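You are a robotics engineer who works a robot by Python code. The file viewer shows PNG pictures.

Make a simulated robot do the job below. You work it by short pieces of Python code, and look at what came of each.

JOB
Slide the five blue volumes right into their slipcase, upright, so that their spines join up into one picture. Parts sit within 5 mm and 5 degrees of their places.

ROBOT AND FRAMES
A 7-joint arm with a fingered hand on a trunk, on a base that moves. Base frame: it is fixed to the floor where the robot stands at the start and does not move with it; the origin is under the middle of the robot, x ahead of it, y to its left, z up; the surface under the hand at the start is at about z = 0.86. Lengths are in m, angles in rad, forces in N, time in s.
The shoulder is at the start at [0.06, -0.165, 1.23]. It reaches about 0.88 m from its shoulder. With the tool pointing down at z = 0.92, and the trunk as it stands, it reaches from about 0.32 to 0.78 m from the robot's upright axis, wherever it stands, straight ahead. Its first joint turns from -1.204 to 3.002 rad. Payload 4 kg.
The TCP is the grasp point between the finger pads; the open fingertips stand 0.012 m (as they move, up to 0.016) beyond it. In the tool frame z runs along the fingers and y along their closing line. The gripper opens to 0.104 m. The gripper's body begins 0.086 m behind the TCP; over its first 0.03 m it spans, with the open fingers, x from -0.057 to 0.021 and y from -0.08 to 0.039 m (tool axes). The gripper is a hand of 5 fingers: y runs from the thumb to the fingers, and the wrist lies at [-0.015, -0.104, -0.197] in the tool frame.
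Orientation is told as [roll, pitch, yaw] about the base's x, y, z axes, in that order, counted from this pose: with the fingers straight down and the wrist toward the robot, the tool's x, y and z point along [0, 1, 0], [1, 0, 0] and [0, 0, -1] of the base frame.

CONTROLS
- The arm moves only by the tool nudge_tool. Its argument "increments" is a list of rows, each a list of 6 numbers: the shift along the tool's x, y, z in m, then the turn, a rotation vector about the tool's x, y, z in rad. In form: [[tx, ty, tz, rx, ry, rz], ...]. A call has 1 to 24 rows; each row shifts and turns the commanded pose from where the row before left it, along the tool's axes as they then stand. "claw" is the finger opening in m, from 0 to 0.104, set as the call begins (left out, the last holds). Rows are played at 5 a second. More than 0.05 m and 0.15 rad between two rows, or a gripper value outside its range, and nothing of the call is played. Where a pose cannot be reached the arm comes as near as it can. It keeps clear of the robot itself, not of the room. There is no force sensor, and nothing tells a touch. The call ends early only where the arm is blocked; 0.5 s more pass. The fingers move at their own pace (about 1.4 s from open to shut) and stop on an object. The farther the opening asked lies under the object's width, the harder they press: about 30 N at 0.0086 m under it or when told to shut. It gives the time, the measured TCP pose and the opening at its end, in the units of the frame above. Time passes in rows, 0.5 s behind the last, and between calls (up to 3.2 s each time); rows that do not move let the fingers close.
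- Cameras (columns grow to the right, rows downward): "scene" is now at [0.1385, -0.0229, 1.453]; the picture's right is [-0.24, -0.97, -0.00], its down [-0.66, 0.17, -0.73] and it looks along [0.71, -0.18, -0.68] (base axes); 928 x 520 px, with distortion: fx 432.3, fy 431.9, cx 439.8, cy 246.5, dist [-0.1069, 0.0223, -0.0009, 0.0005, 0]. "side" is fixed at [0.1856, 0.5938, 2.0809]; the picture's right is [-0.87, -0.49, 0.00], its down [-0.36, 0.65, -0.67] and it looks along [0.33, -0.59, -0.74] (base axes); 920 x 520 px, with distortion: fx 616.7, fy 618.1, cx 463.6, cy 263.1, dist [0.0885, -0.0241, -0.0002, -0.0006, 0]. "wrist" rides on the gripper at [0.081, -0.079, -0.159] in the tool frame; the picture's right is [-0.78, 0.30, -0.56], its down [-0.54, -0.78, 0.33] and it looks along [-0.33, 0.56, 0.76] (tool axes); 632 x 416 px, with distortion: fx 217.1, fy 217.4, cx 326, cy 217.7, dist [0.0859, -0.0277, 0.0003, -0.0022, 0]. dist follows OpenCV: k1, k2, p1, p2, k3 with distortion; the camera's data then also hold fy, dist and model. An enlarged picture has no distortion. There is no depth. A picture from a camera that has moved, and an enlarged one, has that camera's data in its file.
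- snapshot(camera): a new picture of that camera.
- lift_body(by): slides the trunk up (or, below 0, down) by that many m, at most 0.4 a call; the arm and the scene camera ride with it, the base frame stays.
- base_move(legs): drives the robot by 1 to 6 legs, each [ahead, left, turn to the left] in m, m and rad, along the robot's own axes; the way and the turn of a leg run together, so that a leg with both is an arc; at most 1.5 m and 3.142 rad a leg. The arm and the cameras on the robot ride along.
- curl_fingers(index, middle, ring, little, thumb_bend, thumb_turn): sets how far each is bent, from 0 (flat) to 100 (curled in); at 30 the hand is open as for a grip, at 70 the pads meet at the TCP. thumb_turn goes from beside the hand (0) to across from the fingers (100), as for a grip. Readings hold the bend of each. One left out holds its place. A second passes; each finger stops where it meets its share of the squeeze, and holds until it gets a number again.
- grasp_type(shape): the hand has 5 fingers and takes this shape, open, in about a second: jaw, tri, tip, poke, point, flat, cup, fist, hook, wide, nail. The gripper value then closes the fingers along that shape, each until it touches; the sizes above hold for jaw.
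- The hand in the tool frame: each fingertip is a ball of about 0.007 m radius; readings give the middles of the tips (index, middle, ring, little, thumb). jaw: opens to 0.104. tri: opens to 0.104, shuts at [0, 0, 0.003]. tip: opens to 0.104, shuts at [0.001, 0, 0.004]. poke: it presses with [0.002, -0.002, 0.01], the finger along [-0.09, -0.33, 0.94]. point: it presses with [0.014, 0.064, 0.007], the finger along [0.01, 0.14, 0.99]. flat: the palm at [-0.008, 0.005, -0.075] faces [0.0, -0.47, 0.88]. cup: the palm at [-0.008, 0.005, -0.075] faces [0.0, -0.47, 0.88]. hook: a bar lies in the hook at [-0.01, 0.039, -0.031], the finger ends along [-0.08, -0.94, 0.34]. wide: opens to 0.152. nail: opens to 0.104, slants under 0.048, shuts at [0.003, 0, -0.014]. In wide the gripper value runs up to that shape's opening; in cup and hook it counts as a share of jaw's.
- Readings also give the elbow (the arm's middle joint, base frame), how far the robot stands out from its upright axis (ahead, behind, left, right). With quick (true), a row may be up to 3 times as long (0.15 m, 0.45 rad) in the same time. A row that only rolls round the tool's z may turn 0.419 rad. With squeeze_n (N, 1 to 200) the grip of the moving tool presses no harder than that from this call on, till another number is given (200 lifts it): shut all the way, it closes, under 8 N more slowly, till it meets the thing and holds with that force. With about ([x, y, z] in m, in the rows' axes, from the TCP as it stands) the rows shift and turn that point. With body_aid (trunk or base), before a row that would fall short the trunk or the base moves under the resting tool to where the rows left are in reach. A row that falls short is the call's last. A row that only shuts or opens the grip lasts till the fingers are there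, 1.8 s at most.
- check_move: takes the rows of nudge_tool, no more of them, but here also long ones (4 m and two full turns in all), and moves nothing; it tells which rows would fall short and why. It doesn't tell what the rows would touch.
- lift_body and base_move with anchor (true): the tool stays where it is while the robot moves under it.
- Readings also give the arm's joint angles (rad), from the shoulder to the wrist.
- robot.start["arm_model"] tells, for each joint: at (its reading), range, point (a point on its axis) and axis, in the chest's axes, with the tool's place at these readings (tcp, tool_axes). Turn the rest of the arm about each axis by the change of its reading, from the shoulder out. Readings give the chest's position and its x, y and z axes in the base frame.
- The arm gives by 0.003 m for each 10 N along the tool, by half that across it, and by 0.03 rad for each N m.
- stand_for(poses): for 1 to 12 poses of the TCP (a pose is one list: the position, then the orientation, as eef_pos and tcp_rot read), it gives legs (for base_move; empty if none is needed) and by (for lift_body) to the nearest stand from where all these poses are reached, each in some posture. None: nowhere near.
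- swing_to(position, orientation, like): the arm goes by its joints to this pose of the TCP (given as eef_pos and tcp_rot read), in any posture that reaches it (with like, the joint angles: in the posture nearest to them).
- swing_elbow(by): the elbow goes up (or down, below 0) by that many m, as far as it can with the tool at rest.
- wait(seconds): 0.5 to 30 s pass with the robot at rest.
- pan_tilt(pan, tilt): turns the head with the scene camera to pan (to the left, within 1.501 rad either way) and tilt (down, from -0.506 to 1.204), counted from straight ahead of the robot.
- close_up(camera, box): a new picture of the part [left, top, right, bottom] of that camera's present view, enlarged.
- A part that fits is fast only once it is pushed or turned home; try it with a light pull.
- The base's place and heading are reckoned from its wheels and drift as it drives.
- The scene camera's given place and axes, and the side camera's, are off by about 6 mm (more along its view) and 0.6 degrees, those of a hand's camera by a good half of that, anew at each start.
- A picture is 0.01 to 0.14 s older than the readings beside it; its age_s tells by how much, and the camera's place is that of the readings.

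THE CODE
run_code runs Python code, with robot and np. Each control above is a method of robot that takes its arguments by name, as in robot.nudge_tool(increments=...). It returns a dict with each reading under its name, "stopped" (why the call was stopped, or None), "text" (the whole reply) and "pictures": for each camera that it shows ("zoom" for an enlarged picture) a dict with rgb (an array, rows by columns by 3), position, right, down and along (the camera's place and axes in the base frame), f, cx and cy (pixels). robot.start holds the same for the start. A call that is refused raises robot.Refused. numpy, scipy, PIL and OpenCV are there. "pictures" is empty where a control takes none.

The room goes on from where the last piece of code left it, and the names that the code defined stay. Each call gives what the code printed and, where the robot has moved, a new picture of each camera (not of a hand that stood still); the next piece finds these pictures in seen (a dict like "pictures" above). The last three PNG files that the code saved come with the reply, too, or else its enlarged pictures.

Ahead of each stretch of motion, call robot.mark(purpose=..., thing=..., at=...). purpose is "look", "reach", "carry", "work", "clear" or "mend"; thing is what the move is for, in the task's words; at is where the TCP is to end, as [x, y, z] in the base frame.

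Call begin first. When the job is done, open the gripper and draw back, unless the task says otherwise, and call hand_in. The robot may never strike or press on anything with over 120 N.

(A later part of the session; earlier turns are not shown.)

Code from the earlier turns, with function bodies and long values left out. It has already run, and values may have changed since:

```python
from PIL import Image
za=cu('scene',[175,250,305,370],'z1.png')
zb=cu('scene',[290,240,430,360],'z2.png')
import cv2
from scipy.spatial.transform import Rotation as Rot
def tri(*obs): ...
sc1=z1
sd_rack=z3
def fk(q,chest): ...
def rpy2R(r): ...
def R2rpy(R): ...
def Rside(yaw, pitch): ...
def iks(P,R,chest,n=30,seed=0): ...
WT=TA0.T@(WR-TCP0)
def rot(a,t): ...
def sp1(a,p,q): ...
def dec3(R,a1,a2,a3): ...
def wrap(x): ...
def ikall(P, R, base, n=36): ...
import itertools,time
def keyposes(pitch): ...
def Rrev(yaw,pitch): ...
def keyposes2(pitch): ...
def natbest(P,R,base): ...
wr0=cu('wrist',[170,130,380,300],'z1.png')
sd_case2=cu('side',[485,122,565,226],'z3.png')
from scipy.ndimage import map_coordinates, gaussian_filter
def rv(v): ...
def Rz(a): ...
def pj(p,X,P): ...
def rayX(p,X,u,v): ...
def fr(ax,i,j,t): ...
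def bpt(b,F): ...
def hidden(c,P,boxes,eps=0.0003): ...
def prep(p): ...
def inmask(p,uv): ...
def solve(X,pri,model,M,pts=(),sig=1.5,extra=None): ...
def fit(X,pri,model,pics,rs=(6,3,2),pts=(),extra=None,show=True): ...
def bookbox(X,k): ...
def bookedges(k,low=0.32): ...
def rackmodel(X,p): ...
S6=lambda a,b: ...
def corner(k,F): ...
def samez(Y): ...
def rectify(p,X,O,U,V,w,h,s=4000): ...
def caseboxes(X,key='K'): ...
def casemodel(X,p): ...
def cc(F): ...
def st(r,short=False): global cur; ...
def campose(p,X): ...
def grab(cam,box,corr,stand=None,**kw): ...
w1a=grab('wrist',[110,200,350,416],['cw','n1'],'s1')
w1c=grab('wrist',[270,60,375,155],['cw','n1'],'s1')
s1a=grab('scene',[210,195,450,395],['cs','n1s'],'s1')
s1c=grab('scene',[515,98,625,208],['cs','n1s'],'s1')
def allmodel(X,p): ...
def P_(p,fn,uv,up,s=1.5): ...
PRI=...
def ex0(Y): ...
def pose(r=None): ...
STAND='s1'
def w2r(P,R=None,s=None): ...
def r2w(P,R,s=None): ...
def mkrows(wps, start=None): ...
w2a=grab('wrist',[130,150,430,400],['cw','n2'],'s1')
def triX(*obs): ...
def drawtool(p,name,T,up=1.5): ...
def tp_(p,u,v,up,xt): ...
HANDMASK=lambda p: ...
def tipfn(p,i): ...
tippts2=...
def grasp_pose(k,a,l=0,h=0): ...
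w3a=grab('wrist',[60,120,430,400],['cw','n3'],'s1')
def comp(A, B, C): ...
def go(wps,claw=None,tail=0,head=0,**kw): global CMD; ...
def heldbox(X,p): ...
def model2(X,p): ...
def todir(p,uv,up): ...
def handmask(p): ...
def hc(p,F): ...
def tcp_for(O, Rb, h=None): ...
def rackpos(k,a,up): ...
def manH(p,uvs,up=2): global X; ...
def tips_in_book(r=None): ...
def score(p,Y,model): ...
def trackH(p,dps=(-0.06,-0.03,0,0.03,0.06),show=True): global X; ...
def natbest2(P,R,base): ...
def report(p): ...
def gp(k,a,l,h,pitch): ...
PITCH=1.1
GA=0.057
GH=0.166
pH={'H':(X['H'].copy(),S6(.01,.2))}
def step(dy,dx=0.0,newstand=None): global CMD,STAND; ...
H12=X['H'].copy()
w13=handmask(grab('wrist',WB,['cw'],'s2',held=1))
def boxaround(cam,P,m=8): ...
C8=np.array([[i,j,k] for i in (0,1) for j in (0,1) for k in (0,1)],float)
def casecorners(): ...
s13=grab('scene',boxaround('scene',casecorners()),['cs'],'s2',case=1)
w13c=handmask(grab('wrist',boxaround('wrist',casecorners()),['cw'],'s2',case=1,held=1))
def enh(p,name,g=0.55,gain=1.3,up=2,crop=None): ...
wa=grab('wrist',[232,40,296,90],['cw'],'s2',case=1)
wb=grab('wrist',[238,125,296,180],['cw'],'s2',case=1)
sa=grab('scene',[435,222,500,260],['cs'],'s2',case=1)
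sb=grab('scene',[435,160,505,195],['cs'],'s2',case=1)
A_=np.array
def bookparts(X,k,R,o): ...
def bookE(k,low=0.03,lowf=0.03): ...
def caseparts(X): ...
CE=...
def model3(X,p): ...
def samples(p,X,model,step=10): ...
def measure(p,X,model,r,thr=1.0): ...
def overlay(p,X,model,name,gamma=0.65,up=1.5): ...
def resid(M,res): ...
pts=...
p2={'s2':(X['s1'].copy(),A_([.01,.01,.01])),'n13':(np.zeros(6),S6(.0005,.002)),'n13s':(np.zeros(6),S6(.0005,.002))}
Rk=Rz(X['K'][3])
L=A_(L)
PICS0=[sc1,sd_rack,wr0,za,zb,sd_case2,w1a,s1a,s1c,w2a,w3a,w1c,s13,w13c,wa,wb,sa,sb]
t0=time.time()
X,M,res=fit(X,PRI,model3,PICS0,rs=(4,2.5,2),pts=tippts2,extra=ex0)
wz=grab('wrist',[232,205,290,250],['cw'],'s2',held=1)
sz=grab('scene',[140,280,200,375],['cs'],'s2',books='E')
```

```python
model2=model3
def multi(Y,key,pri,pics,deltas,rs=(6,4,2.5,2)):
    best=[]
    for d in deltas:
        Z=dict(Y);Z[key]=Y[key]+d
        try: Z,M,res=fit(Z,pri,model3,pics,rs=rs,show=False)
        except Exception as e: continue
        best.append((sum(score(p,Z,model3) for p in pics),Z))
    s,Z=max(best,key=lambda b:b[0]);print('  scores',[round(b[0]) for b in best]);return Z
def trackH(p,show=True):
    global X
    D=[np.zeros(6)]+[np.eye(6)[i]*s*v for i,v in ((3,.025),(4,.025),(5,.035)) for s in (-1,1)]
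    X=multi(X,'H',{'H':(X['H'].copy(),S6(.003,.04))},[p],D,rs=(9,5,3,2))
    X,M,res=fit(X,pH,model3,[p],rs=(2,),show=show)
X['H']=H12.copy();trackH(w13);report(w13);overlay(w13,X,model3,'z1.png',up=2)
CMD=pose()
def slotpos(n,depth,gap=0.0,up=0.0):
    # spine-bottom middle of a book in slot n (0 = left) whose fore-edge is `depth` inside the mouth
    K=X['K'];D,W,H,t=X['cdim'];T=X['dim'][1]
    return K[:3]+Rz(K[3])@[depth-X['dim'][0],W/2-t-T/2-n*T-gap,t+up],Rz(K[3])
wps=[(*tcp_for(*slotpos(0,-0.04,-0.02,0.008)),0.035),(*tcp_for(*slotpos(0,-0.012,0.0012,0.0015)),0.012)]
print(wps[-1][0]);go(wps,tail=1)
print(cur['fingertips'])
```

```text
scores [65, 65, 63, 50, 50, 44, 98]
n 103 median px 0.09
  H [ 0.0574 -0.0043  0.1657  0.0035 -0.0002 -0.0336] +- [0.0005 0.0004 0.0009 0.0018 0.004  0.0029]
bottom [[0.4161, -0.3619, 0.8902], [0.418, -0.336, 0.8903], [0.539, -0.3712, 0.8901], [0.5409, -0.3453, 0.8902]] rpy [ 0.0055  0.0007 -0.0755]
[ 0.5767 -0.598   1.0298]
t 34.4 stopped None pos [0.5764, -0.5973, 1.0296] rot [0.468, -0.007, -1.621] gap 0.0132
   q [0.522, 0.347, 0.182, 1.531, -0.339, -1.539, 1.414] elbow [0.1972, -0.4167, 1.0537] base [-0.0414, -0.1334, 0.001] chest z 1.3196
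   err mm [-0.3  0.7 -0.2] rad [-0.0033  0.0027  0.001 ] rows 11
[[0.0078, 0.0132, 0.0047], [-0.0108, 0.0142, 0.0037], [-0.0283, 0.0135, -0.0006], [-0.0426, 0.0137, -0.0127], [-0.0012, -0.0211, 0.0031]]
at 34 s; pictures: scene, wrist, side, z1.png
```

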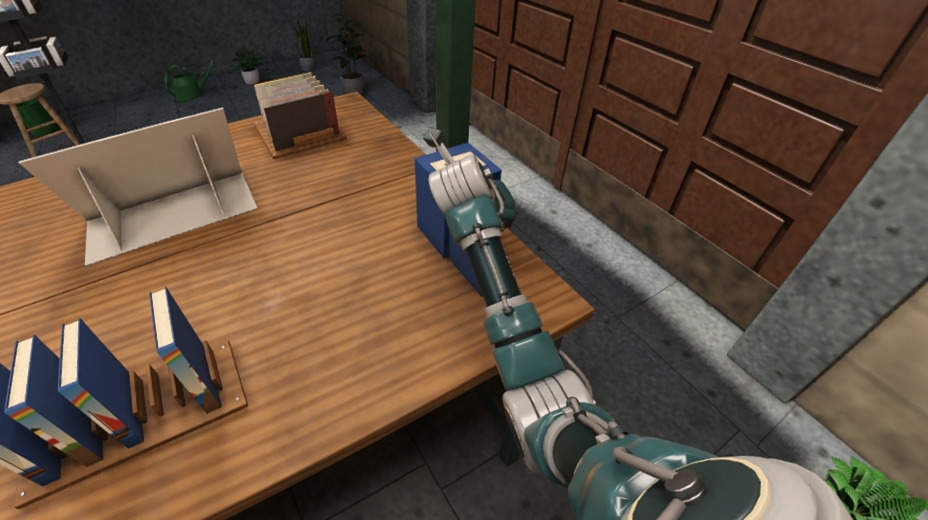

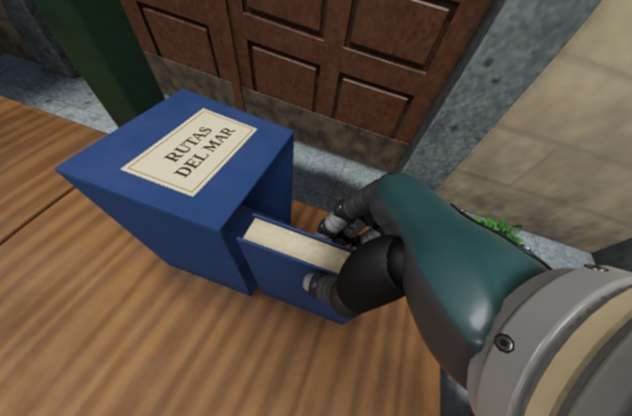

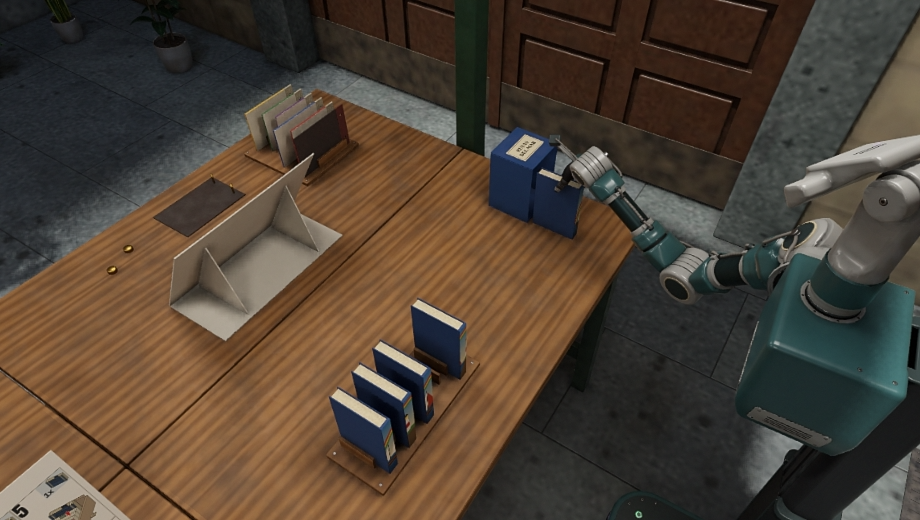

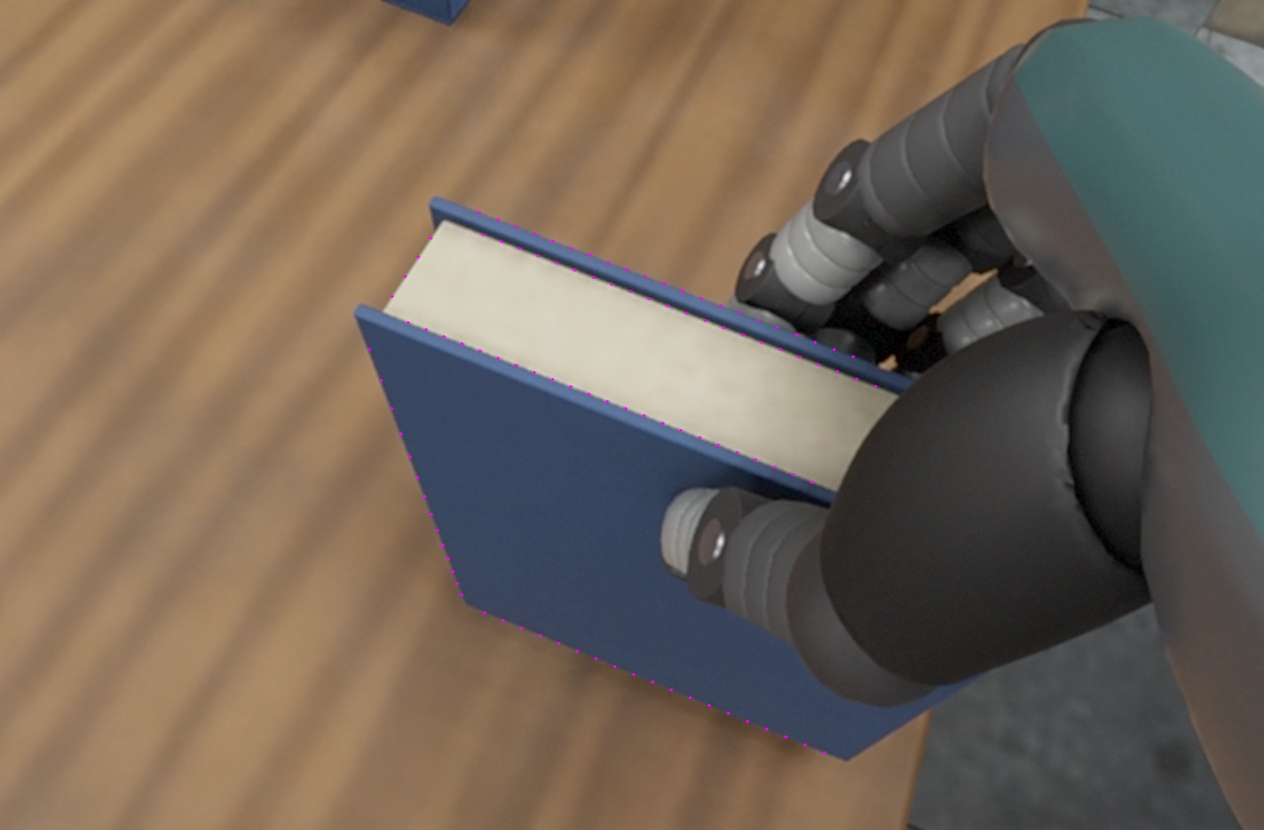

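```python
def armspheres(r=None):
    r=r or cur;P,R=r2w(*pose(r));S=[]
    for t in r['fingertips']: S.append((P+R@A_(t),.012))
    th=A_(r['fingertips'][4]);ix=A_(r['fingertips'][0])
    for T,rad in [(th+[0,-.008,-.018],.014),(th+[0,-.012,-.036],.016),([0,-.03,-.06],.027),(ix+[.003,.012,-.015],.014),([.008,.04,-.035],.016),([-.012,.048,-.037],.018),([-.032,.045,-.04],.018),([-.0,.02,-.07],.03),([-.035,.02,-.07],.03),
                  ([-.015,-.015,-.095],.045),([-.015,-.05,-.125],.048),([-.015,-.08,-.16],.05),([-.015,-.104,-.197],.075),([.085,-.083,-.165],.032),([.05,-.07,-.145],.02)]:
        S.append((P+R@A_(T),rad))
    W=P+R@WT;E=r2w(A_(r['elbow']),np.eye(3))[0]
    for t in np.linspace(0.15,1,8): S.append((W+(E-W)*t,.052))
    return S
_hidden0=hidden
def samples(p,X,model,step=10):
    B,edges=model(X,p);R,c=campose(p,X);occ=[b for k,b in B.items() if not k.startswith('_')]
    sph=p.get('spheres');
    if sph: SC=A_([s[0] for s in sph])-c;SR=A_([s[1] for s in sph])
    for key,(ax,i,j),(t0,t1),ty in edges:
        b=B[key];e,zz=pj(p,X,bpt(b,fr(ax,i,j,np.array([t0,t1]))))
        if zz.min()<0.02: continue
        L=np.linalg.norm(e[1]-e[0]);n=int(np.clip(L/step,3,80));t=t0+(t1-t0)*(np.arange(n)+.5)/n
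        F=fr(ax,i,j,t);P=bpt(b,F);o=[k for k in range(3) if k!=ax]
        na=b[0][:,o[0]]*(2*i-1);nb=b[0][:,o[1]]*(2*j-1);v=c-P[n//2];Q=P
        if ty=='s':
            if (v@na)*(v@nb)>0: continue
            nn=np.cross(b[0][:,ax],v);nn/=np.linalg.norm(nn);nn*=np.sign(nn@(na+nb));Q=P+b[4]*(nn-na-nb)
        elif ty in 'LR':
            if v@na>-0.01: continue
        uv,_=pj(p,X,Q);ok=~hidden(c,Q+(c-Q)*0.002,[x for x in occ if x is not b],eps=0.0001 if ty!='s' else -0.0)&inmask(p,uv)
        if sph:
            dd=Q-c;LL=np.linalg.norm(dd,axis=1);dd/=LL[:,None];tt=dd@SC.T
            ok&=~(((SC**2).sum(1)-tt**2<SR**2)&(tt<LL[:,None]+0.01)).any(1)
        if ok.sum()<2: continue
        d=(e[1]-e[0])/L;nn=np.array([-d[1],d[0]])
        inside=pj(p,X,P[n//2]-0.001*(na+nb))[0][0]-pj(p,X,P[n//2])[0][0]
        pol=0
        if ty=='s': pol=np.sign(inside@nn)
        if key=='_lab': pol=-np.sign((pj(p,X,P[n//2]-0.001*na)[0][0]-pj(p,X,P[n//2])[0][0])@nn)
        if key[-1] in 'ps': pol=0
        yield key,(ax,i,j),F[ok],uv[ok],(uv-pj(p,X,P)[0])[ok],d,nn,pol
def bookparam(R,o):
    yaw=np.arctan2(R[1,0],R[0,0]);w=Rot.from_matrix(Rz(-yaw)@R).as_rotvec();return np.r_[o,yaw+w[2],w[0],w[1]]
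def bookcorners(k): return A_([w2r(P) for P in bpt(bookbox(X,k),C8)])
def incase(k,show=True):
    K=X['K'];D,W,H,t=X['cdim'];Q=(bpt(bookbox(X,k),C8)-K[:3])@Rz(K[3]);Q=Q.reshape(2,2,2,3)*1e3
    L=(W/2-t)*1e3-Q[:,1,:,1];b=X[k]
    if show:
        print(k,'depth fore bot/top %.1f %.1f | spine out bot/top %.1f %.1f'%(Q[1,:,0,0].mean(),Q[1,:,1,0].mean(),-Q[0,:,0,0].mean(),-Q[0,:,1,0].mean()))
        print('   left face from left wall: fore bot/top %.1f %.1f spine bot/top %.1f %.1f'%(L[1,0],L[1,1],L[0,0],L[0,1]))
        print('   floor gap fore/spine %.1f %.1f ; ceiling gap fore %.1f ; yaw %.4f roll %.4f pitch %.4f'%(Q[1,:,0,2].mean()-t*1e3,Q[0,:,0,2].mean()-t*1e3,(H-t)*1e3-Q[1,:,1,2].mean(),b[3]-K[3],b[4],b[5]))
    return Q
NID=[100]
INSIDE=''
def shots(k,wristbook=True):
    NID[0]+=1;n='m%d'%NID[0];X[n+'w']=np.zeros(6);X[n+'s']=np.zeros(6);X[n+'d']=np.zeros(6)
    sph=armspheres();kw=dict(case=1,books=k,occ=INSIDE.replace(k,''),lowf=0.03)
    both=np.vstack([casecorners(),bookcorners(k)])
    P=[handmask(grab('wrist',boxaround('wrist',casecorners(),4),['cw',n+'w'],STAND,**kw))]
    if wristbook: P.append(handmask(grab('wrist',[215,185,365,335],['cw',n+'w'],STAND,**kw)))
    P.append(grab('side',boxaround('side',both,6),['cd',n+'d'],spheres=sph,**kw))
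    P.append(grab('scene',boxaround('scene',both,4),['cs',n+'s'],STAND,spheres=sph,**kw))
    pri={n+'w':(np.zeros(6),S6(.0015,.004)),n+'s':(np.zeros(6),S6(.001,.002)),n+'d':(np.zeros(6),S6(.0005,.0005))}
    return P,pri,n
def measure_mouth(k,names=('z1.png','z2.png','z3.png')):
    global X,PM,priM
    p={'reading':cur,'stand':STAND};b=heldbox(X,p);X[k]=bookparam(b[0],b[1])
    PM,priM,n=shots(k)
    only=[dict(p,books='',occ=p['occ']+k) for p in PM]
    X,_,_=fit(X,priM,model3,only,rs=(6,4,2.5),show=False)
    pk={k:(X[k].copy(),A_([.002,.002,.002,.03,.02,.02]))}
    D=[np.zeros(6)]+[np.eye(6)[i]*s*v for i,v in ((1,.002),(3,.025)) for s in (-1,1)]
    X=multi(X,k,pk,PM[1:3],D,rs=(8,5,3,2))
    X,M,res=fit(X,{**priM,k:(X[k].copy(),A_([.01,.01,.01,.1,.1,.1]))},model3,PM,rs=(2.5,2))
    incase(k)
    overlay(PM[1],X,model3,names[0],up=2);overlay(PM[2],X,model3,names[1]);overlay(PM[0],X,model3,names[2],up=2)
    return n
nM=measure_mouth('D')
```

```text
scores [318, 284, 318, 270, 318]
n 668 median px 0.29
  m101w [ 0.0003  0.0009 -0.0007  0.      0.0004 -0.0012] +- [0.0002 0.0003 0.0003 0.0008 0.0011 0.0011]
  m101s [-0.0002  0.0002 -0.      0.0007  0.0007 -0.    ] +- [0.0009 0.0009 0.001  0.0012 0.001  0.002 ]
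  m101d [ 0.0001 -0.     -0.0001  0.     -0.0001  0.0003] +- [0.0004 0.0004 0.0005 0.0003 0.0003 0.0005]
  D [ 0.5163 -0.5918  0.8643 -0.0735 -0.0203  0.0124] +- [0.0004 0.0004 0.0005 0.0025 0.0014 0.0028]
D depth fore bot/top -14.6 -12.3 | spine out bot/top 137.9 135.6
   left face from left wall: fore bot/top 2.3 -1.5 spine bot/top 3.2 -0.5
   floor gap fore/spine 0.2 1.7 ; ceiling gap fore 2.4 ; yaw 0.0080 roll -0.0203 pitch 0.0124
at 34 s; pictures: z1.png, z2.png, z3.png
```

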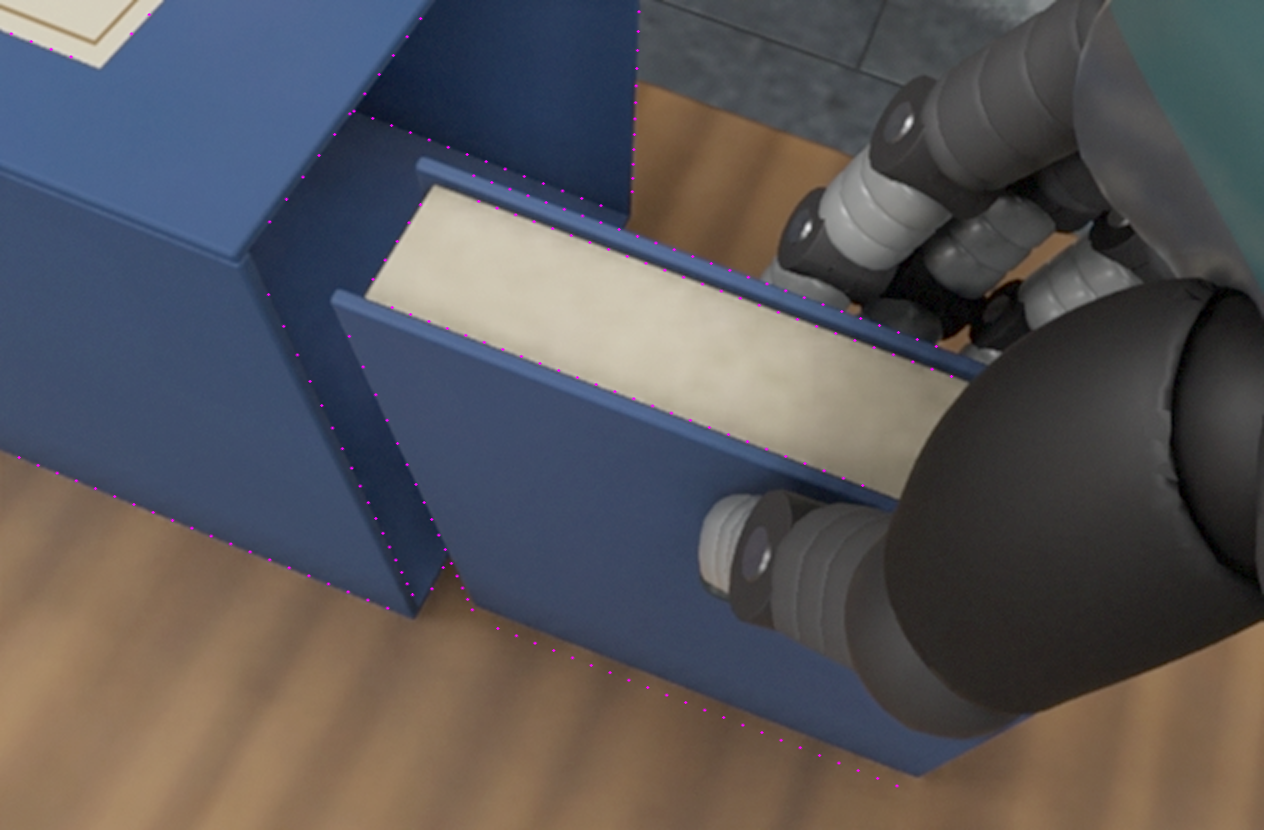

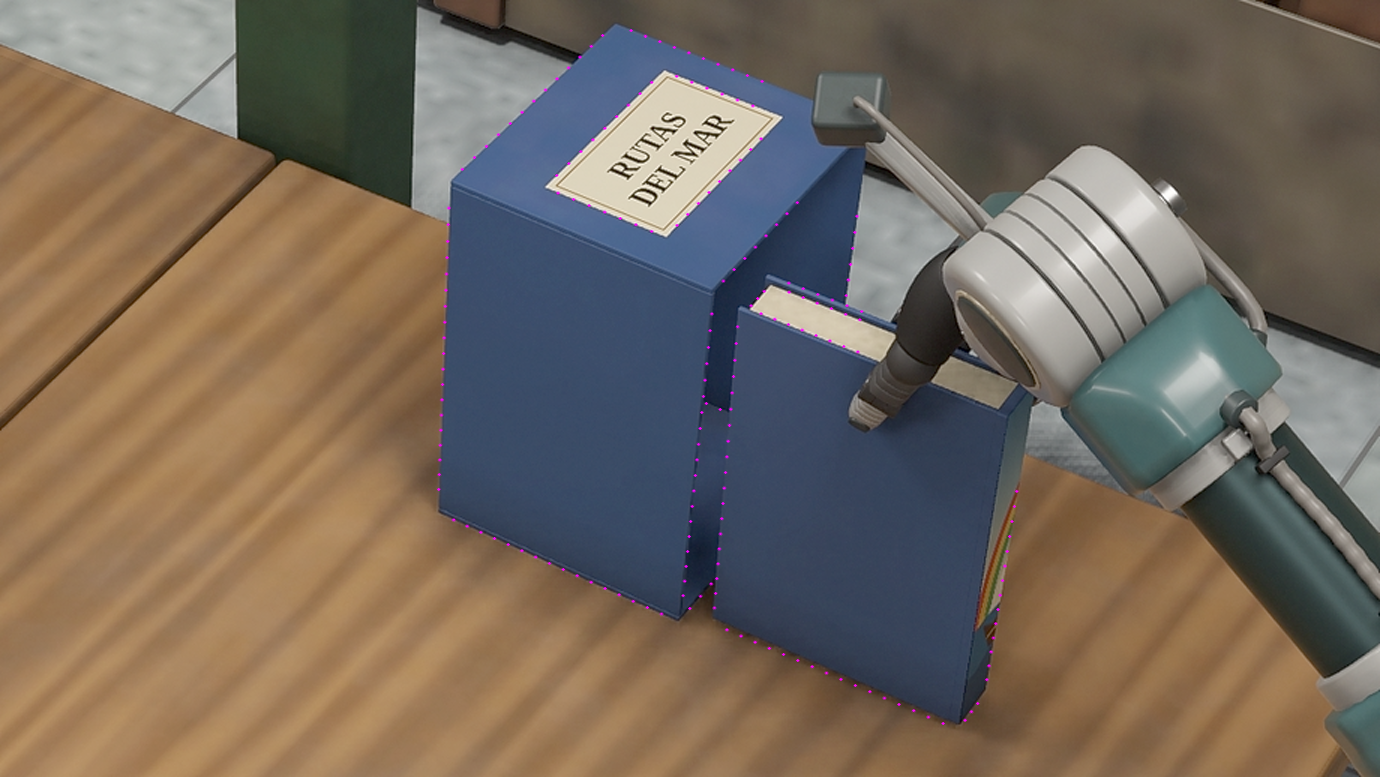

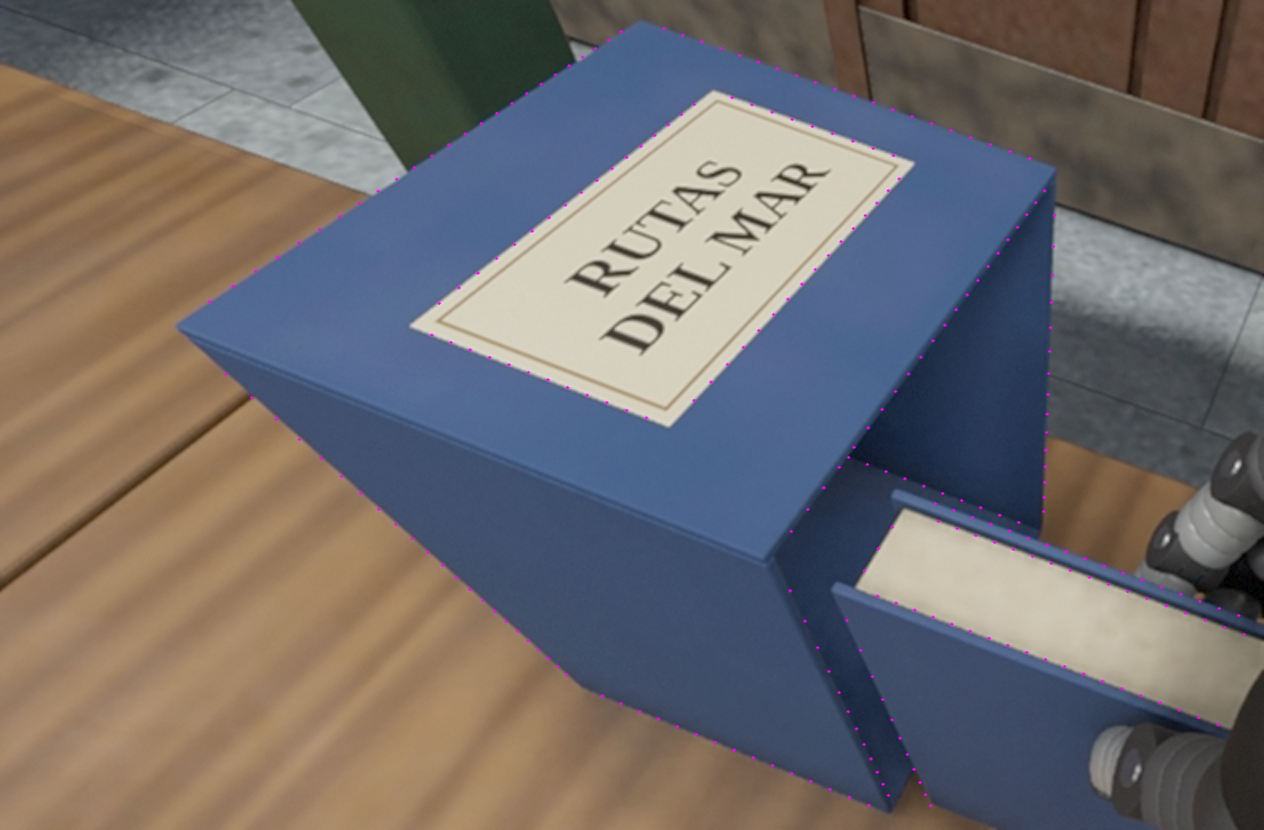

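```python
def measure(p,X,model,r,thr=1.0):
    g=prep(p);out=[]
    for key,ed,F,uv,sh,d,nn,pol in samples(p,X,model):
        s=np.arange(-r-1,r+1.01,0.5);a=np.arange(-4,4.1,1)
        G=uv[:,None,None,:]+s[None,:,None,None]*nn+a[None,None,:,None]*d
        V=np.stack([map_coordinates(g[...,k],[G[...,1],G[...,0]],order=1,mode='nearest').mean(2) for k in range(3)],-1)
        dV=V[:,2:]-V[:,:-2];D=np.linalg.norm(dV,axis=2);ss=s[1:-1]
        if pol: D=np.where((dV[...,2]-dV[...,0])*pol<-0.45*D,0.15*D,D)
        Dw=D*np.exp(-0.5*(ss/(r*1.0))**2)
        lm=(D[:,1:-1]>=D[:,:-2])&(D[:,1:-1]>=D[:,2:]);k=(Dw[:,1:-1]*lm).argmax(1)+1;ii=np.arange(len(k))
        y0,y1,y2=D[ii,k-1],D[ii,k],D[ii,k+1];good=(y1>thr)&(y1>=y0)&(y1>=y2)
        off=ss[k]+0.5*np.clip(0.5*(y0-y2)/(y0-2*y1+y2-1e-9),-1,1)
        if good.sum()>=2: out.append((p,key,F[good],(uv-sh+off[:,None]*nn)[good],nn,ed))
    return out
def refit_book(k,names=('z1.png','z2.png','z3.png'),wide=True,ov=(1,2,3)):
    global X
    b=bookbox(X,k);piv=b[1]+b[0]@[GA,0,GH];D=[]
    for w in ([np.zeros(3)]+[np.eye(3)[i]*s*0.025 for i in range(3) for s in (-1,1)] if wide else [np.zeros(3)]):
        Rn=b[0]@rv(w);D.append(bookparam(Rn,piv-Rn@[GA,0,GH])-X[k])
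    X=multi(X,k,{k:(X[k].copy(),A_([.005,.005,.002,.04,.03,.03]))},PM[1:3],D,rs=(10,6,3,2))
    X,M,res=fit(X,{**priM,k:(X[k].copy(),A_([.01,.01,.01,.1,.1,.1]))},model3,PM,rs=(2.5,2))
    incase(k)
    for i,nm in zip(ov,names): overlay(PM[i],X,model3,nm,up=2 if PM[i]['rgb'].shape[1]<700 else 1.5)
    return M,res
M,res=refit_book('D')
for i,p in enumerate(PM): p['nm']=str(i)
resid(M,res)
```

```text
scores [337, 337, 318, 337, 337, 337, 337]
n 673 median px 0.21
  m101w [ 0.0002  0.0007 -0.0009  0.     -0.0002  0.0001] +- [0.0002 0.0003 0.0002 0.0008 0.001  0.0011]
  m101s [-0.0002  0.0002 -0.      0.0007  0.0007 -0.    ] +- [0.0009 0.0009 0.001  0.0012 0.001  0.002 ]
  m101d [ 0.0001 -0.     -0.     -0.     -0.      0.0001] +- [0.0004 0.0004 0.0005 0.0003 0.0003 0.0005]
  D [ 0.5183 -0.596   0.863  -0.065  -0.0372  0.0002] +- [0.0003 0.0003 0.0004 0.0022 0.0012 0.0026]
D depth fore bot/top -12.2 -12.3 | spine out bot/top 135.5 135.6
   left face from left wall: fore bot/top 5.2 -1.6 spine bot/top 7.3 0.4
   floor gap fore/spine 0.5 0.5 ; ceiling gap fore 2.2 ; yaw 0.0165 roll -0.0372 pitch 0.0002
0 D (0, 0, 1) 19 0.08
0 D (2, 1, 1) 10 0.39
0 D (0, 1, 0) 2 -0.2
0 Dr (0, 0, 1) 17 -0.29
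0 Dp (1, 1, 1) 3 0.46
0 Dp (0, 0, 1) 17 -0.14
0 wt (1, 0, 0) 18 -1.63
0 wt (1, 1, 1) 25 0.15
0 wt (0, 0, 1) 20 -0.2
0 wl (2, 0, 0) 10 0.14
0 wl (2, 1, 1) 23 -0.44
0 wr (2, 0, 0) 15 0.33
0 wf (0, 1, 0) 15 0.05
0 _lab (0, 0, 1) 9 -0.39
0 _lab (0, 1, 1) 12 0.37
0 _lab (1, 0, 1) 16 0.37
0 _lab (1, 1, 1) 17 -0.18
0 _in (0, 0, 0) 10 -0.05
1 D (0, 0, 1) 27 0.03
1 D (2, 1, 1) 15 0.34
1 D (0, 1, 0) 22 -0.06
1 Dr (0, 0, 1) 25 -0.19
1 Dp (1, 1, 1) 5 1.07
1 Dp (0, 0, 1) 26 0.0
1 wt (1, 0, 0) 11 0.25
1 wl (2, 0, 0) 14 0.07
1 wr (2, 0, 0) 12 0.12
1 wf (1, 0, 0) 2 -0.04
1 wf (0, 1, 0) 20 0.27
1 _lab (0, 1, 1) 4 0.39
1 _lab (1, 0, 1) 2 0.27
1 _in (0, 0, 0) 14 -0.04
2 D (0, 0, 1) 8 0.2
2 D (2, 1, 1) 19 0.23
2 D (0, 1, 0) 16 0.03
2 Dr (0, 0, 1) 6 0.02
2 Ds (2, 0, 0) 14 -0.81
2 Ds (1, 0, 0) 3 1.37
2 Dp (1, 1, 1) 3 0.61
2 Dp (0, 0, 1) 6 0.39
2 wt (1, 0, 0) 8 -1.02
2 wt (1, 1, 1) 13 0.14
2 wt (0, 0, 1) 10 -0.39
2 wl (2, 0, 0) 19 1.41
2 wl (2, 1, 1) 19 -0.36
2 wr (2, 0, 0) 6 -0.07
2 wf (1, 0, 0) 3 0.02
2 wf (0, 1, 0) 16 0.01
2 _lab (0, 0, 1) 6 -0.38
2 _lab (0, 1, 1) 7 -0.08
2 _lab (1, 0, 1) 9 0.33
2 _lab (1, 1, 1) 9 0.06
2 _in (0, 0, 0) 2 -0.45
3 wl (2, 1, 1) 2 0.03
3 wf (0, 1, 0) 12 -0.05
at 34 s; pictures: z1.png, z2.png, z3.png
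```

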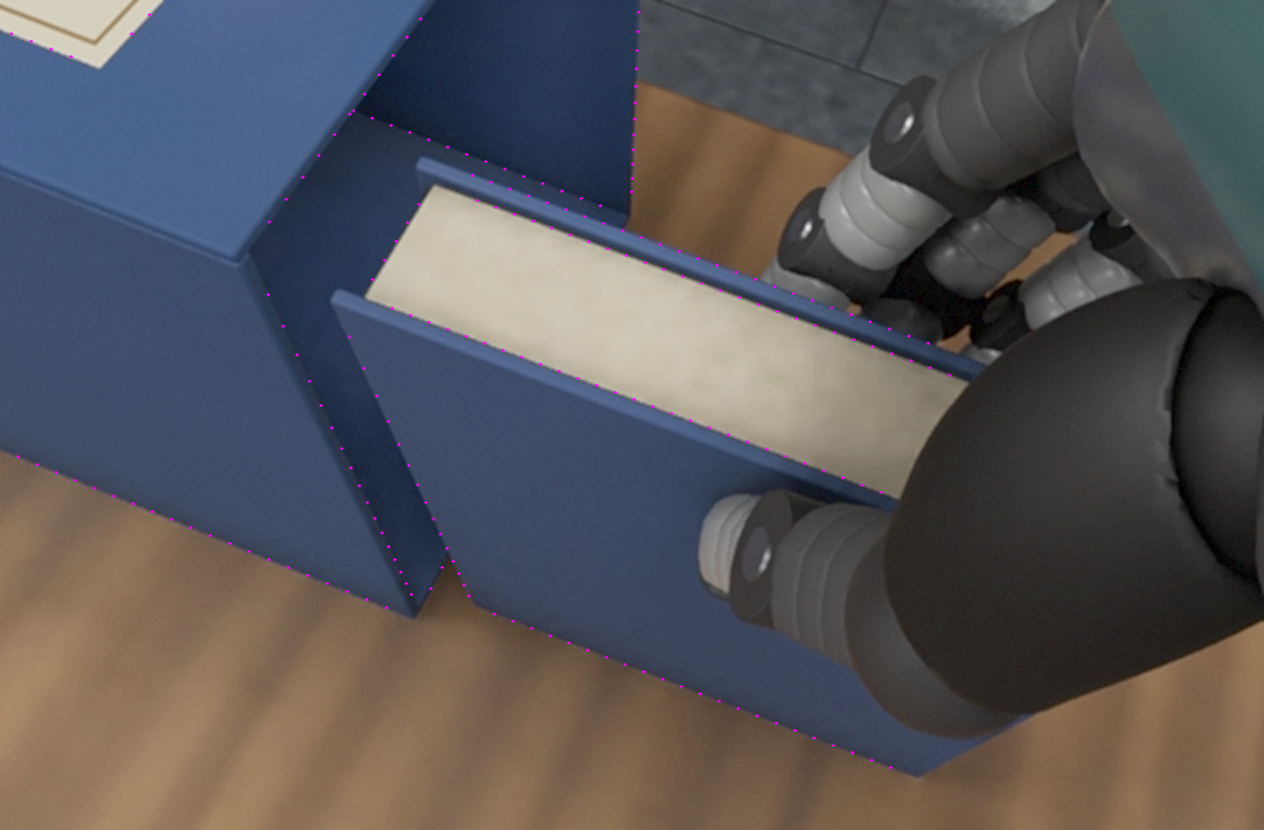

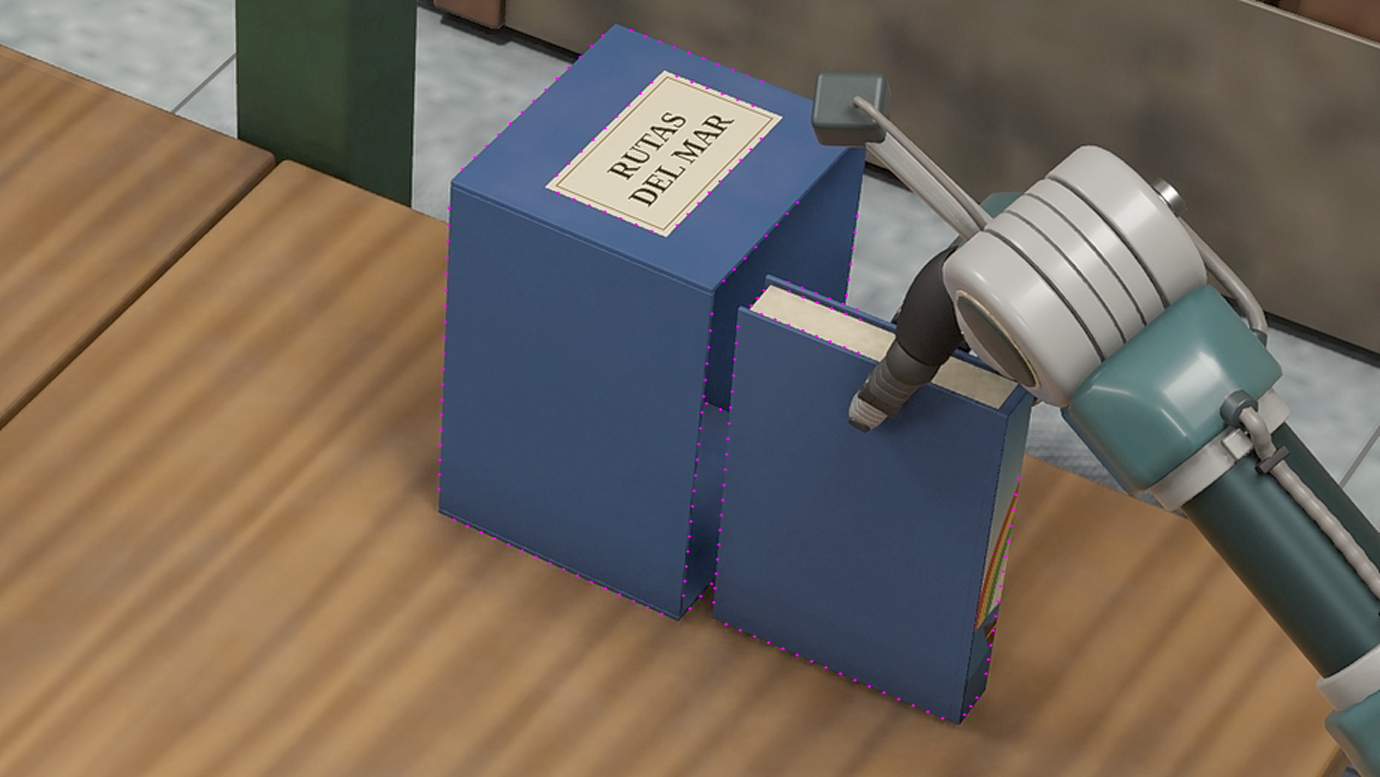

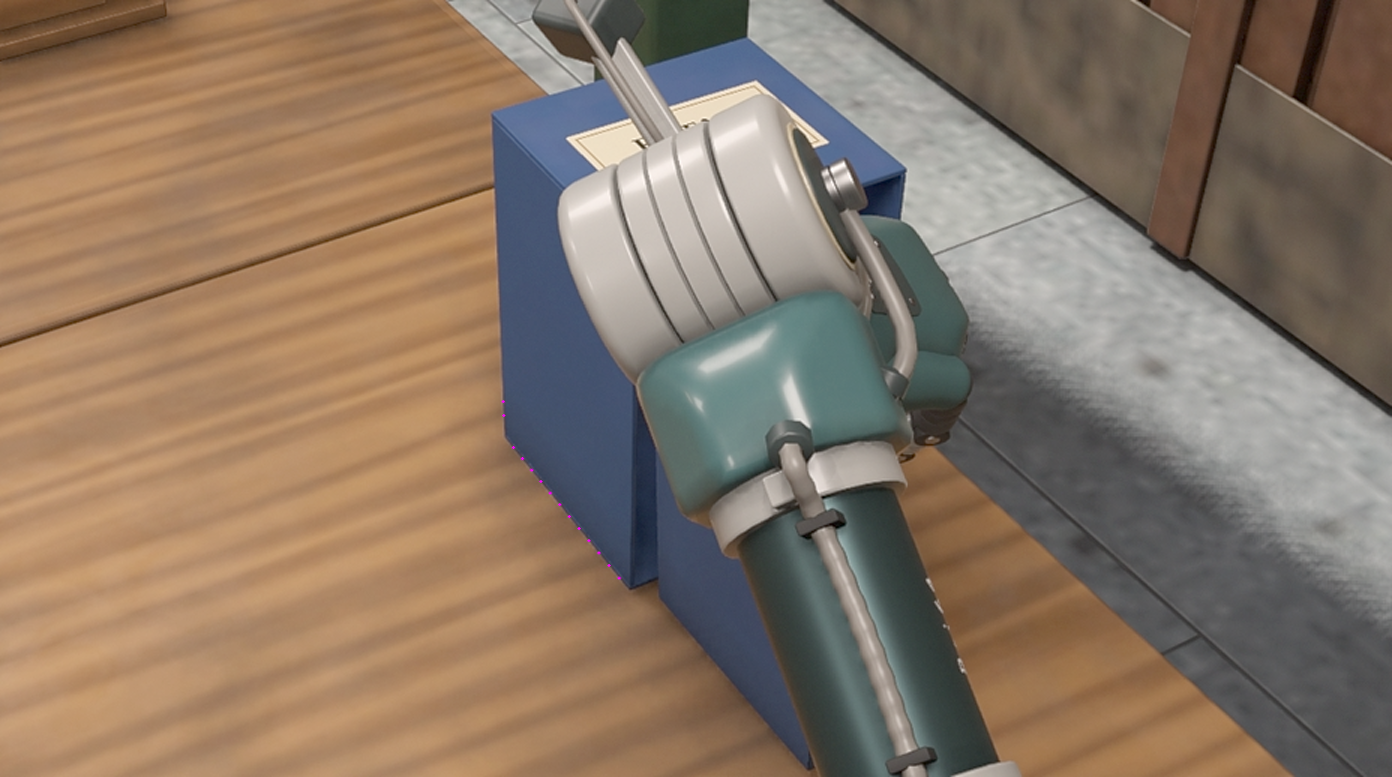

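```python
def rel(k,O,Rb):
    b=bookbox(X,k);Pw,Rw=r2w(*CMD);dR=Rb@b[0].T
    return w2r(O+dR@(Pw-b[1]),dR@Rw)
def setH(k):
    b=bookbox(X,k);P,R=r2w(*pose());X['H']=np.r_[b[0].T@(P-b[1]),Rot.from_matrix((R@Rside(0,PITCH).T).T@b[0]).as_rotvec()];print('H',X['H'])
def measure_mouth(k,wide=True,**kw):
    global X,PM,priM
    b=heldbox(X,{'reading':cur,'stand':STAND});X[k]=bookparam(b[0],b[1])
    PM,priM,n=shots(k)
    only=[dict(p,books='',occ=p['occ']+k) for p in PM]
    X,_,_=fit(X,priM,model3,only,rs=(6,4,2.5),show=False)
    r=refit_book(k,wide=wide,**kw);setH(k);return r
setH('D')
go([(*rel('D',*slotpos(0,-0.003,0.0015,0.0013)),0.005)])
print(cur['fingertips'])
_=measure_mouth('D',ov=(1,2))
```

```text
H [ 0.0573 -0.0047  0.1665 -0.0302 -0.0022 -0.0182]
t 35.4 stopped None pos [0.5852, -0.5976, 1.0314] rot [0.471, 0.028, -1.634] gap 0.0129
   q [0.562, 0.342, 0.19, 1.485, -0.328, -1.543, 1.419] elbow [0.2112, -0.4142, 1.0615] base [-0.0414, -0.1334, 0.001] chest z 1.3196
   err mm [-0.5  2.6  0.9] rad [-0.0057  0.0008  0.0045] rows 2
[[0.0098, 0.0131, 0.0035], [-0.0108, 0.0142, 0.0037], [-0.0283, 0.0135, -0.0006], [-0.0426, 0.0137, -0.0127], [-0.0012, -0.0211, 0.0031]]
  scores [332, 332, 306, 332, 332, 332, 332]
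n 677 median px 0.22
  m102w [ 0.0001  0.0001 -0.0001  0.0015 -0.0016 -0.0017] +- [0.0003 0.0003 0.0002 0.0008 0.0011 0.0011]
  m102s [-0.0002  0.0002 -0.      0.0006  0.0007 -0.0001] +- [0.0009 0.0009 0.001  0.0011 0.001  0.0019]
  m102d [ 0.0001 -0.     -0.     -0.     -0.      0.0001] +- [0.0004 0.0004 0.0005 0.0003 0.0003 0.0005]
  D [ 0.5282 -0.5914  0.8648 -0.0726 -0.0099 -0.0024] +- [0.0003 0.0003 0.0004 0.0021 0.0012 0.0025]
D depth fore bot/top -2.8 -3.2 | spine out bot/top 126.0 126.5
   left face from left wall: fore bot/top 0.7 -1.1 spine bot/top 1.8 -0.0
   floor gap fore/spine 2.5 2.2 ; ceiling gap fore 0.0 ; yaw 0.0089 roll -0.0099 pitch -0.0024
H [ 0.057  -0.0047  0.1664 -0.0379 -0.0023 -0.0127]
at 35 s; pictures: scene, wrist, side, z1.png, z2.png
```

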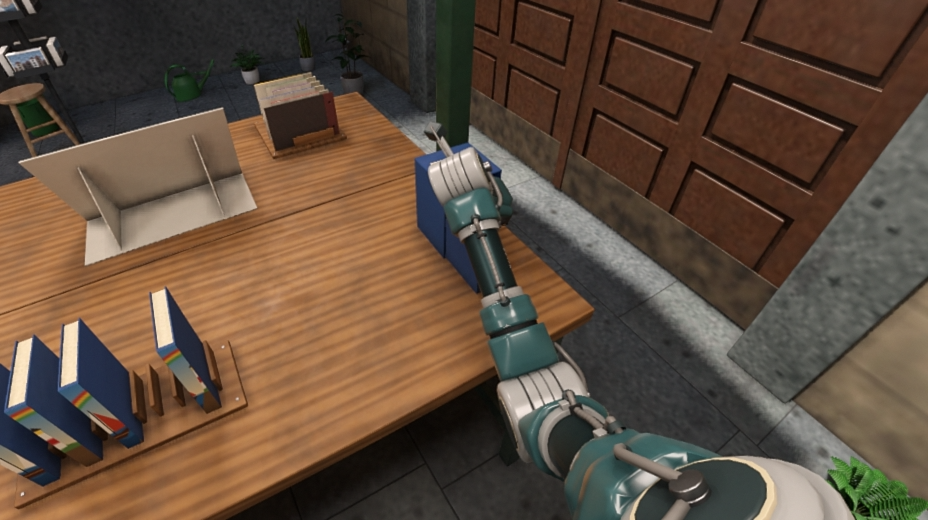

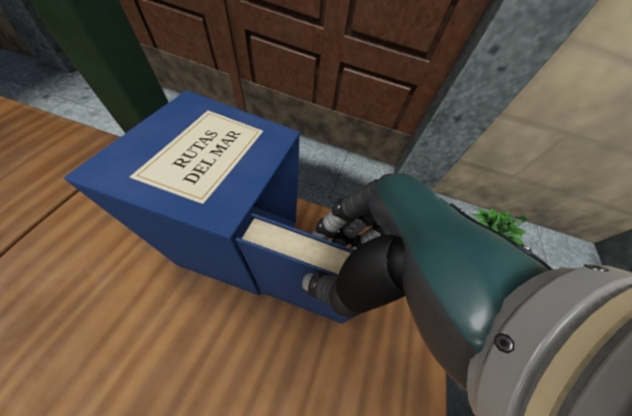

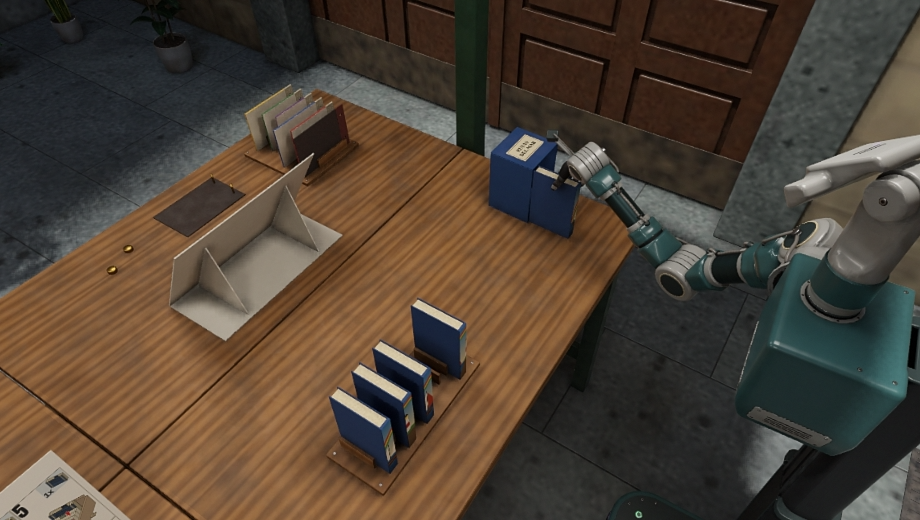

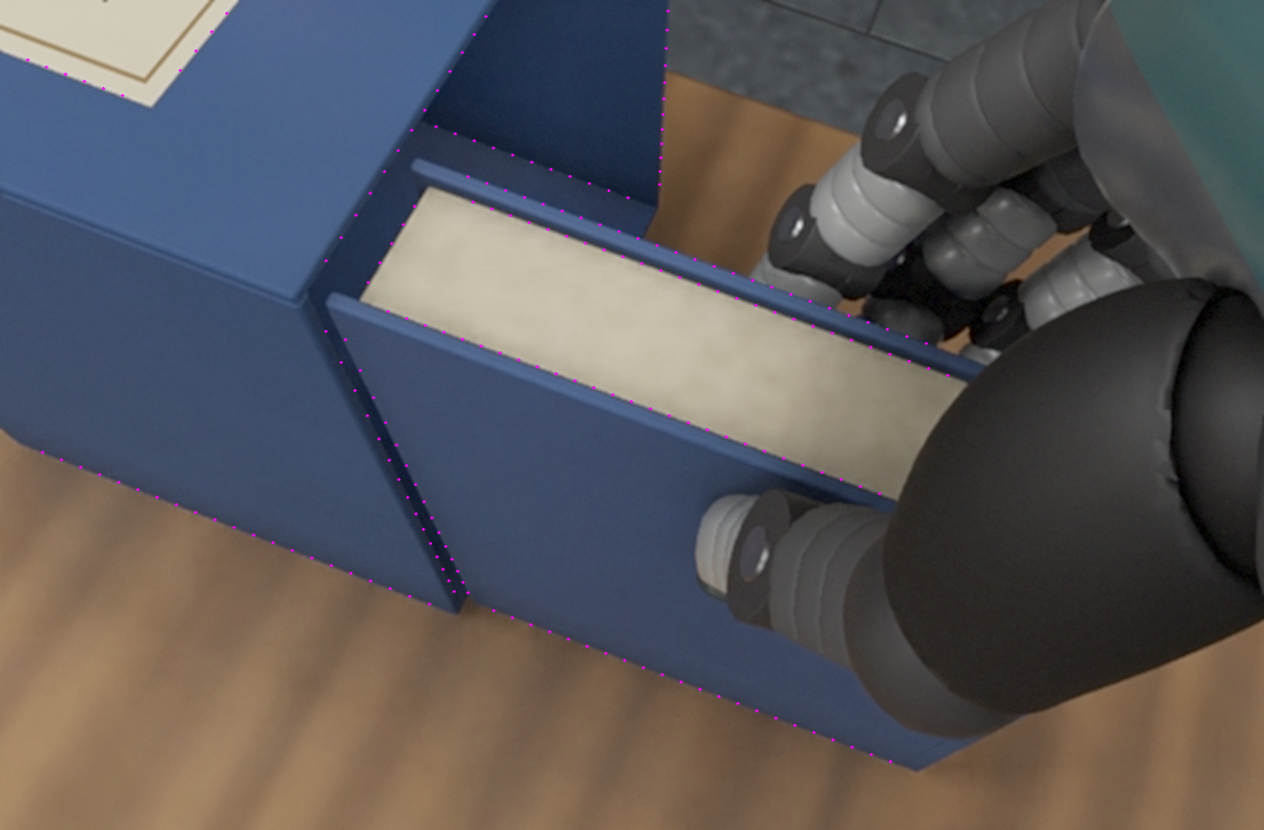

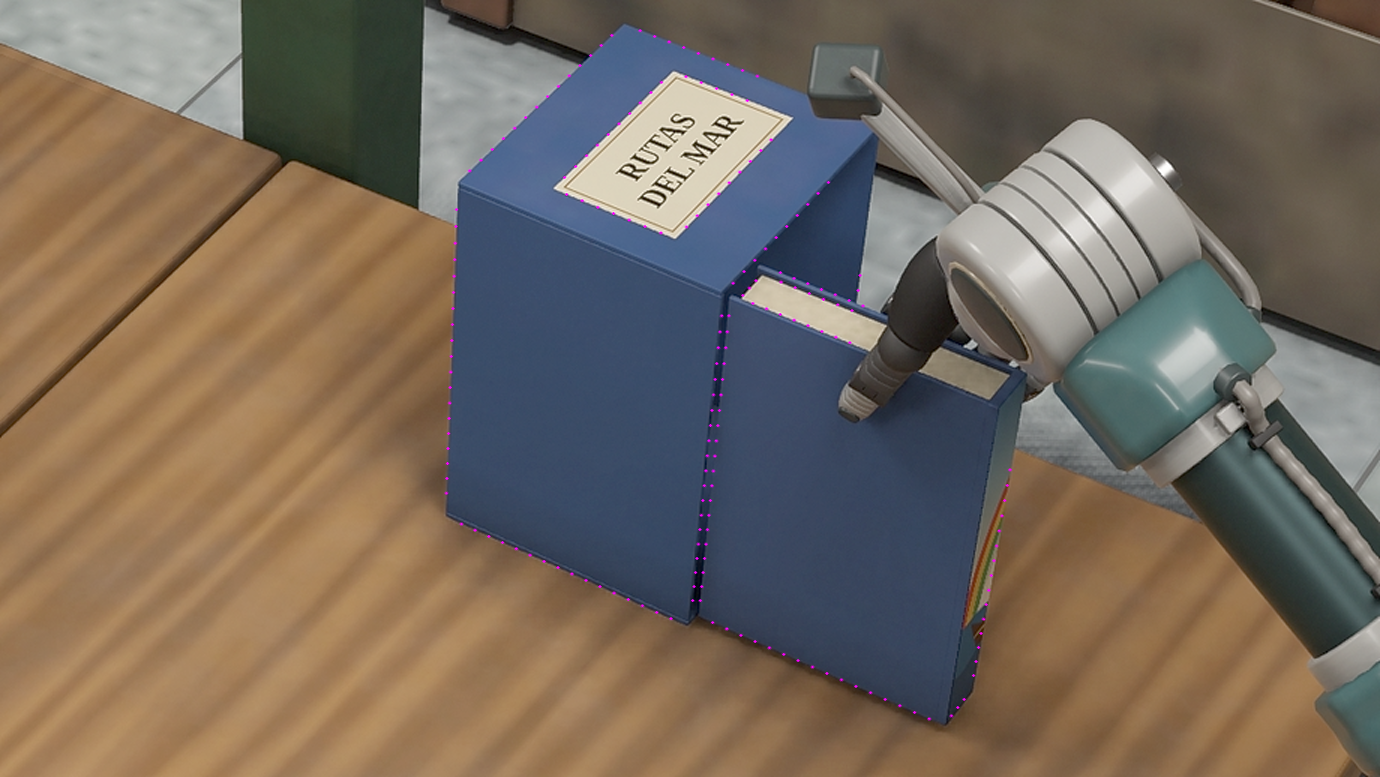

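```python
c0=CMD[0].copy();p0=pose()[0]
go([(*rel('D',*slotpos(0,-0.003,0.0013,0.0013)),0.005)],tail=1)
print('cmd step',(CMD[0]-c0)*1e3,'meas step',(pose()[0]-p0)*1e3,cur['fingertips'])
_=measure_mouth('D',wide=False,ov=(1,))
```

```text
t 36.4 stopped None pos [0.5865, -0.5999, 1.03] rot [0.465, 0.042, -1.649] gap 0.0129
   q [0.571, 0.342, 0.197, 1.471, -0.325, -1.548, 1.424] elbow [0.2137, -0.4183, 1.0602] base [-0.0414, -0.1334, 0.001] chest z 1.3196
   err mm [0.8 2.  0.6] rad [-0.0013  0.0042 -0.0013] rows 2
cmd step [-0.0219 -1.6779 -1.1413] meas step [ 1.3 -2.3 -1.4] [[0.0098, 0.0131, 0.0035], [-0.0108, 0.0142, 0.0037], [-0.0283, 0.0135, -0.0006], [-0.0426, 0.0137, -0.0127], [-0.0003, -0.0205, 0.0025]]
  scores [329]
n 683 median px 0.24
  m103w [-0.0001  0.0026 -0.0003  0.0011 -0.0008 -0.0003] +- [0.0002 0.0003 0.0002 0.0008 0.001  0.001 ]
  m103s [-0.0002  0.0002  0.      0.0005  0.0007 -0.0002] +- [0.0009 0.0009 0.001  0.001  0.0009 0.0019]
  m103d [ 0.0001 -0.     -0.     -0.     -0.0001  0.0001] +- [0.0004 0.0004 0.0005 0.0003 0.0003 0.0005]
  D [ 0.5282 -0.5891  0.8635 -0.0899  0.01    0.0027] +- [0.0003 0.0003 0.0004 0.0021 0.0012 0.0025]
D depth fore bot/top -2.9 -2.4 | spine out bot/top 126.2 125.7
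   left face from left wall: fore bot/top 0.6 2.4 spine bot/top -0.5 1.4
   floor gap fore/spine 0.6 0.9 ; ceiling gap fore 1.9 ; yaw -0.0084 roll 0.0100 pitch 0.0027
H [ 0.0579 -0.0049  0.1667 -0.0319 -0.0035 -0.0152]
at 36 s; pictures: scene, wrist, side, z1.png
```

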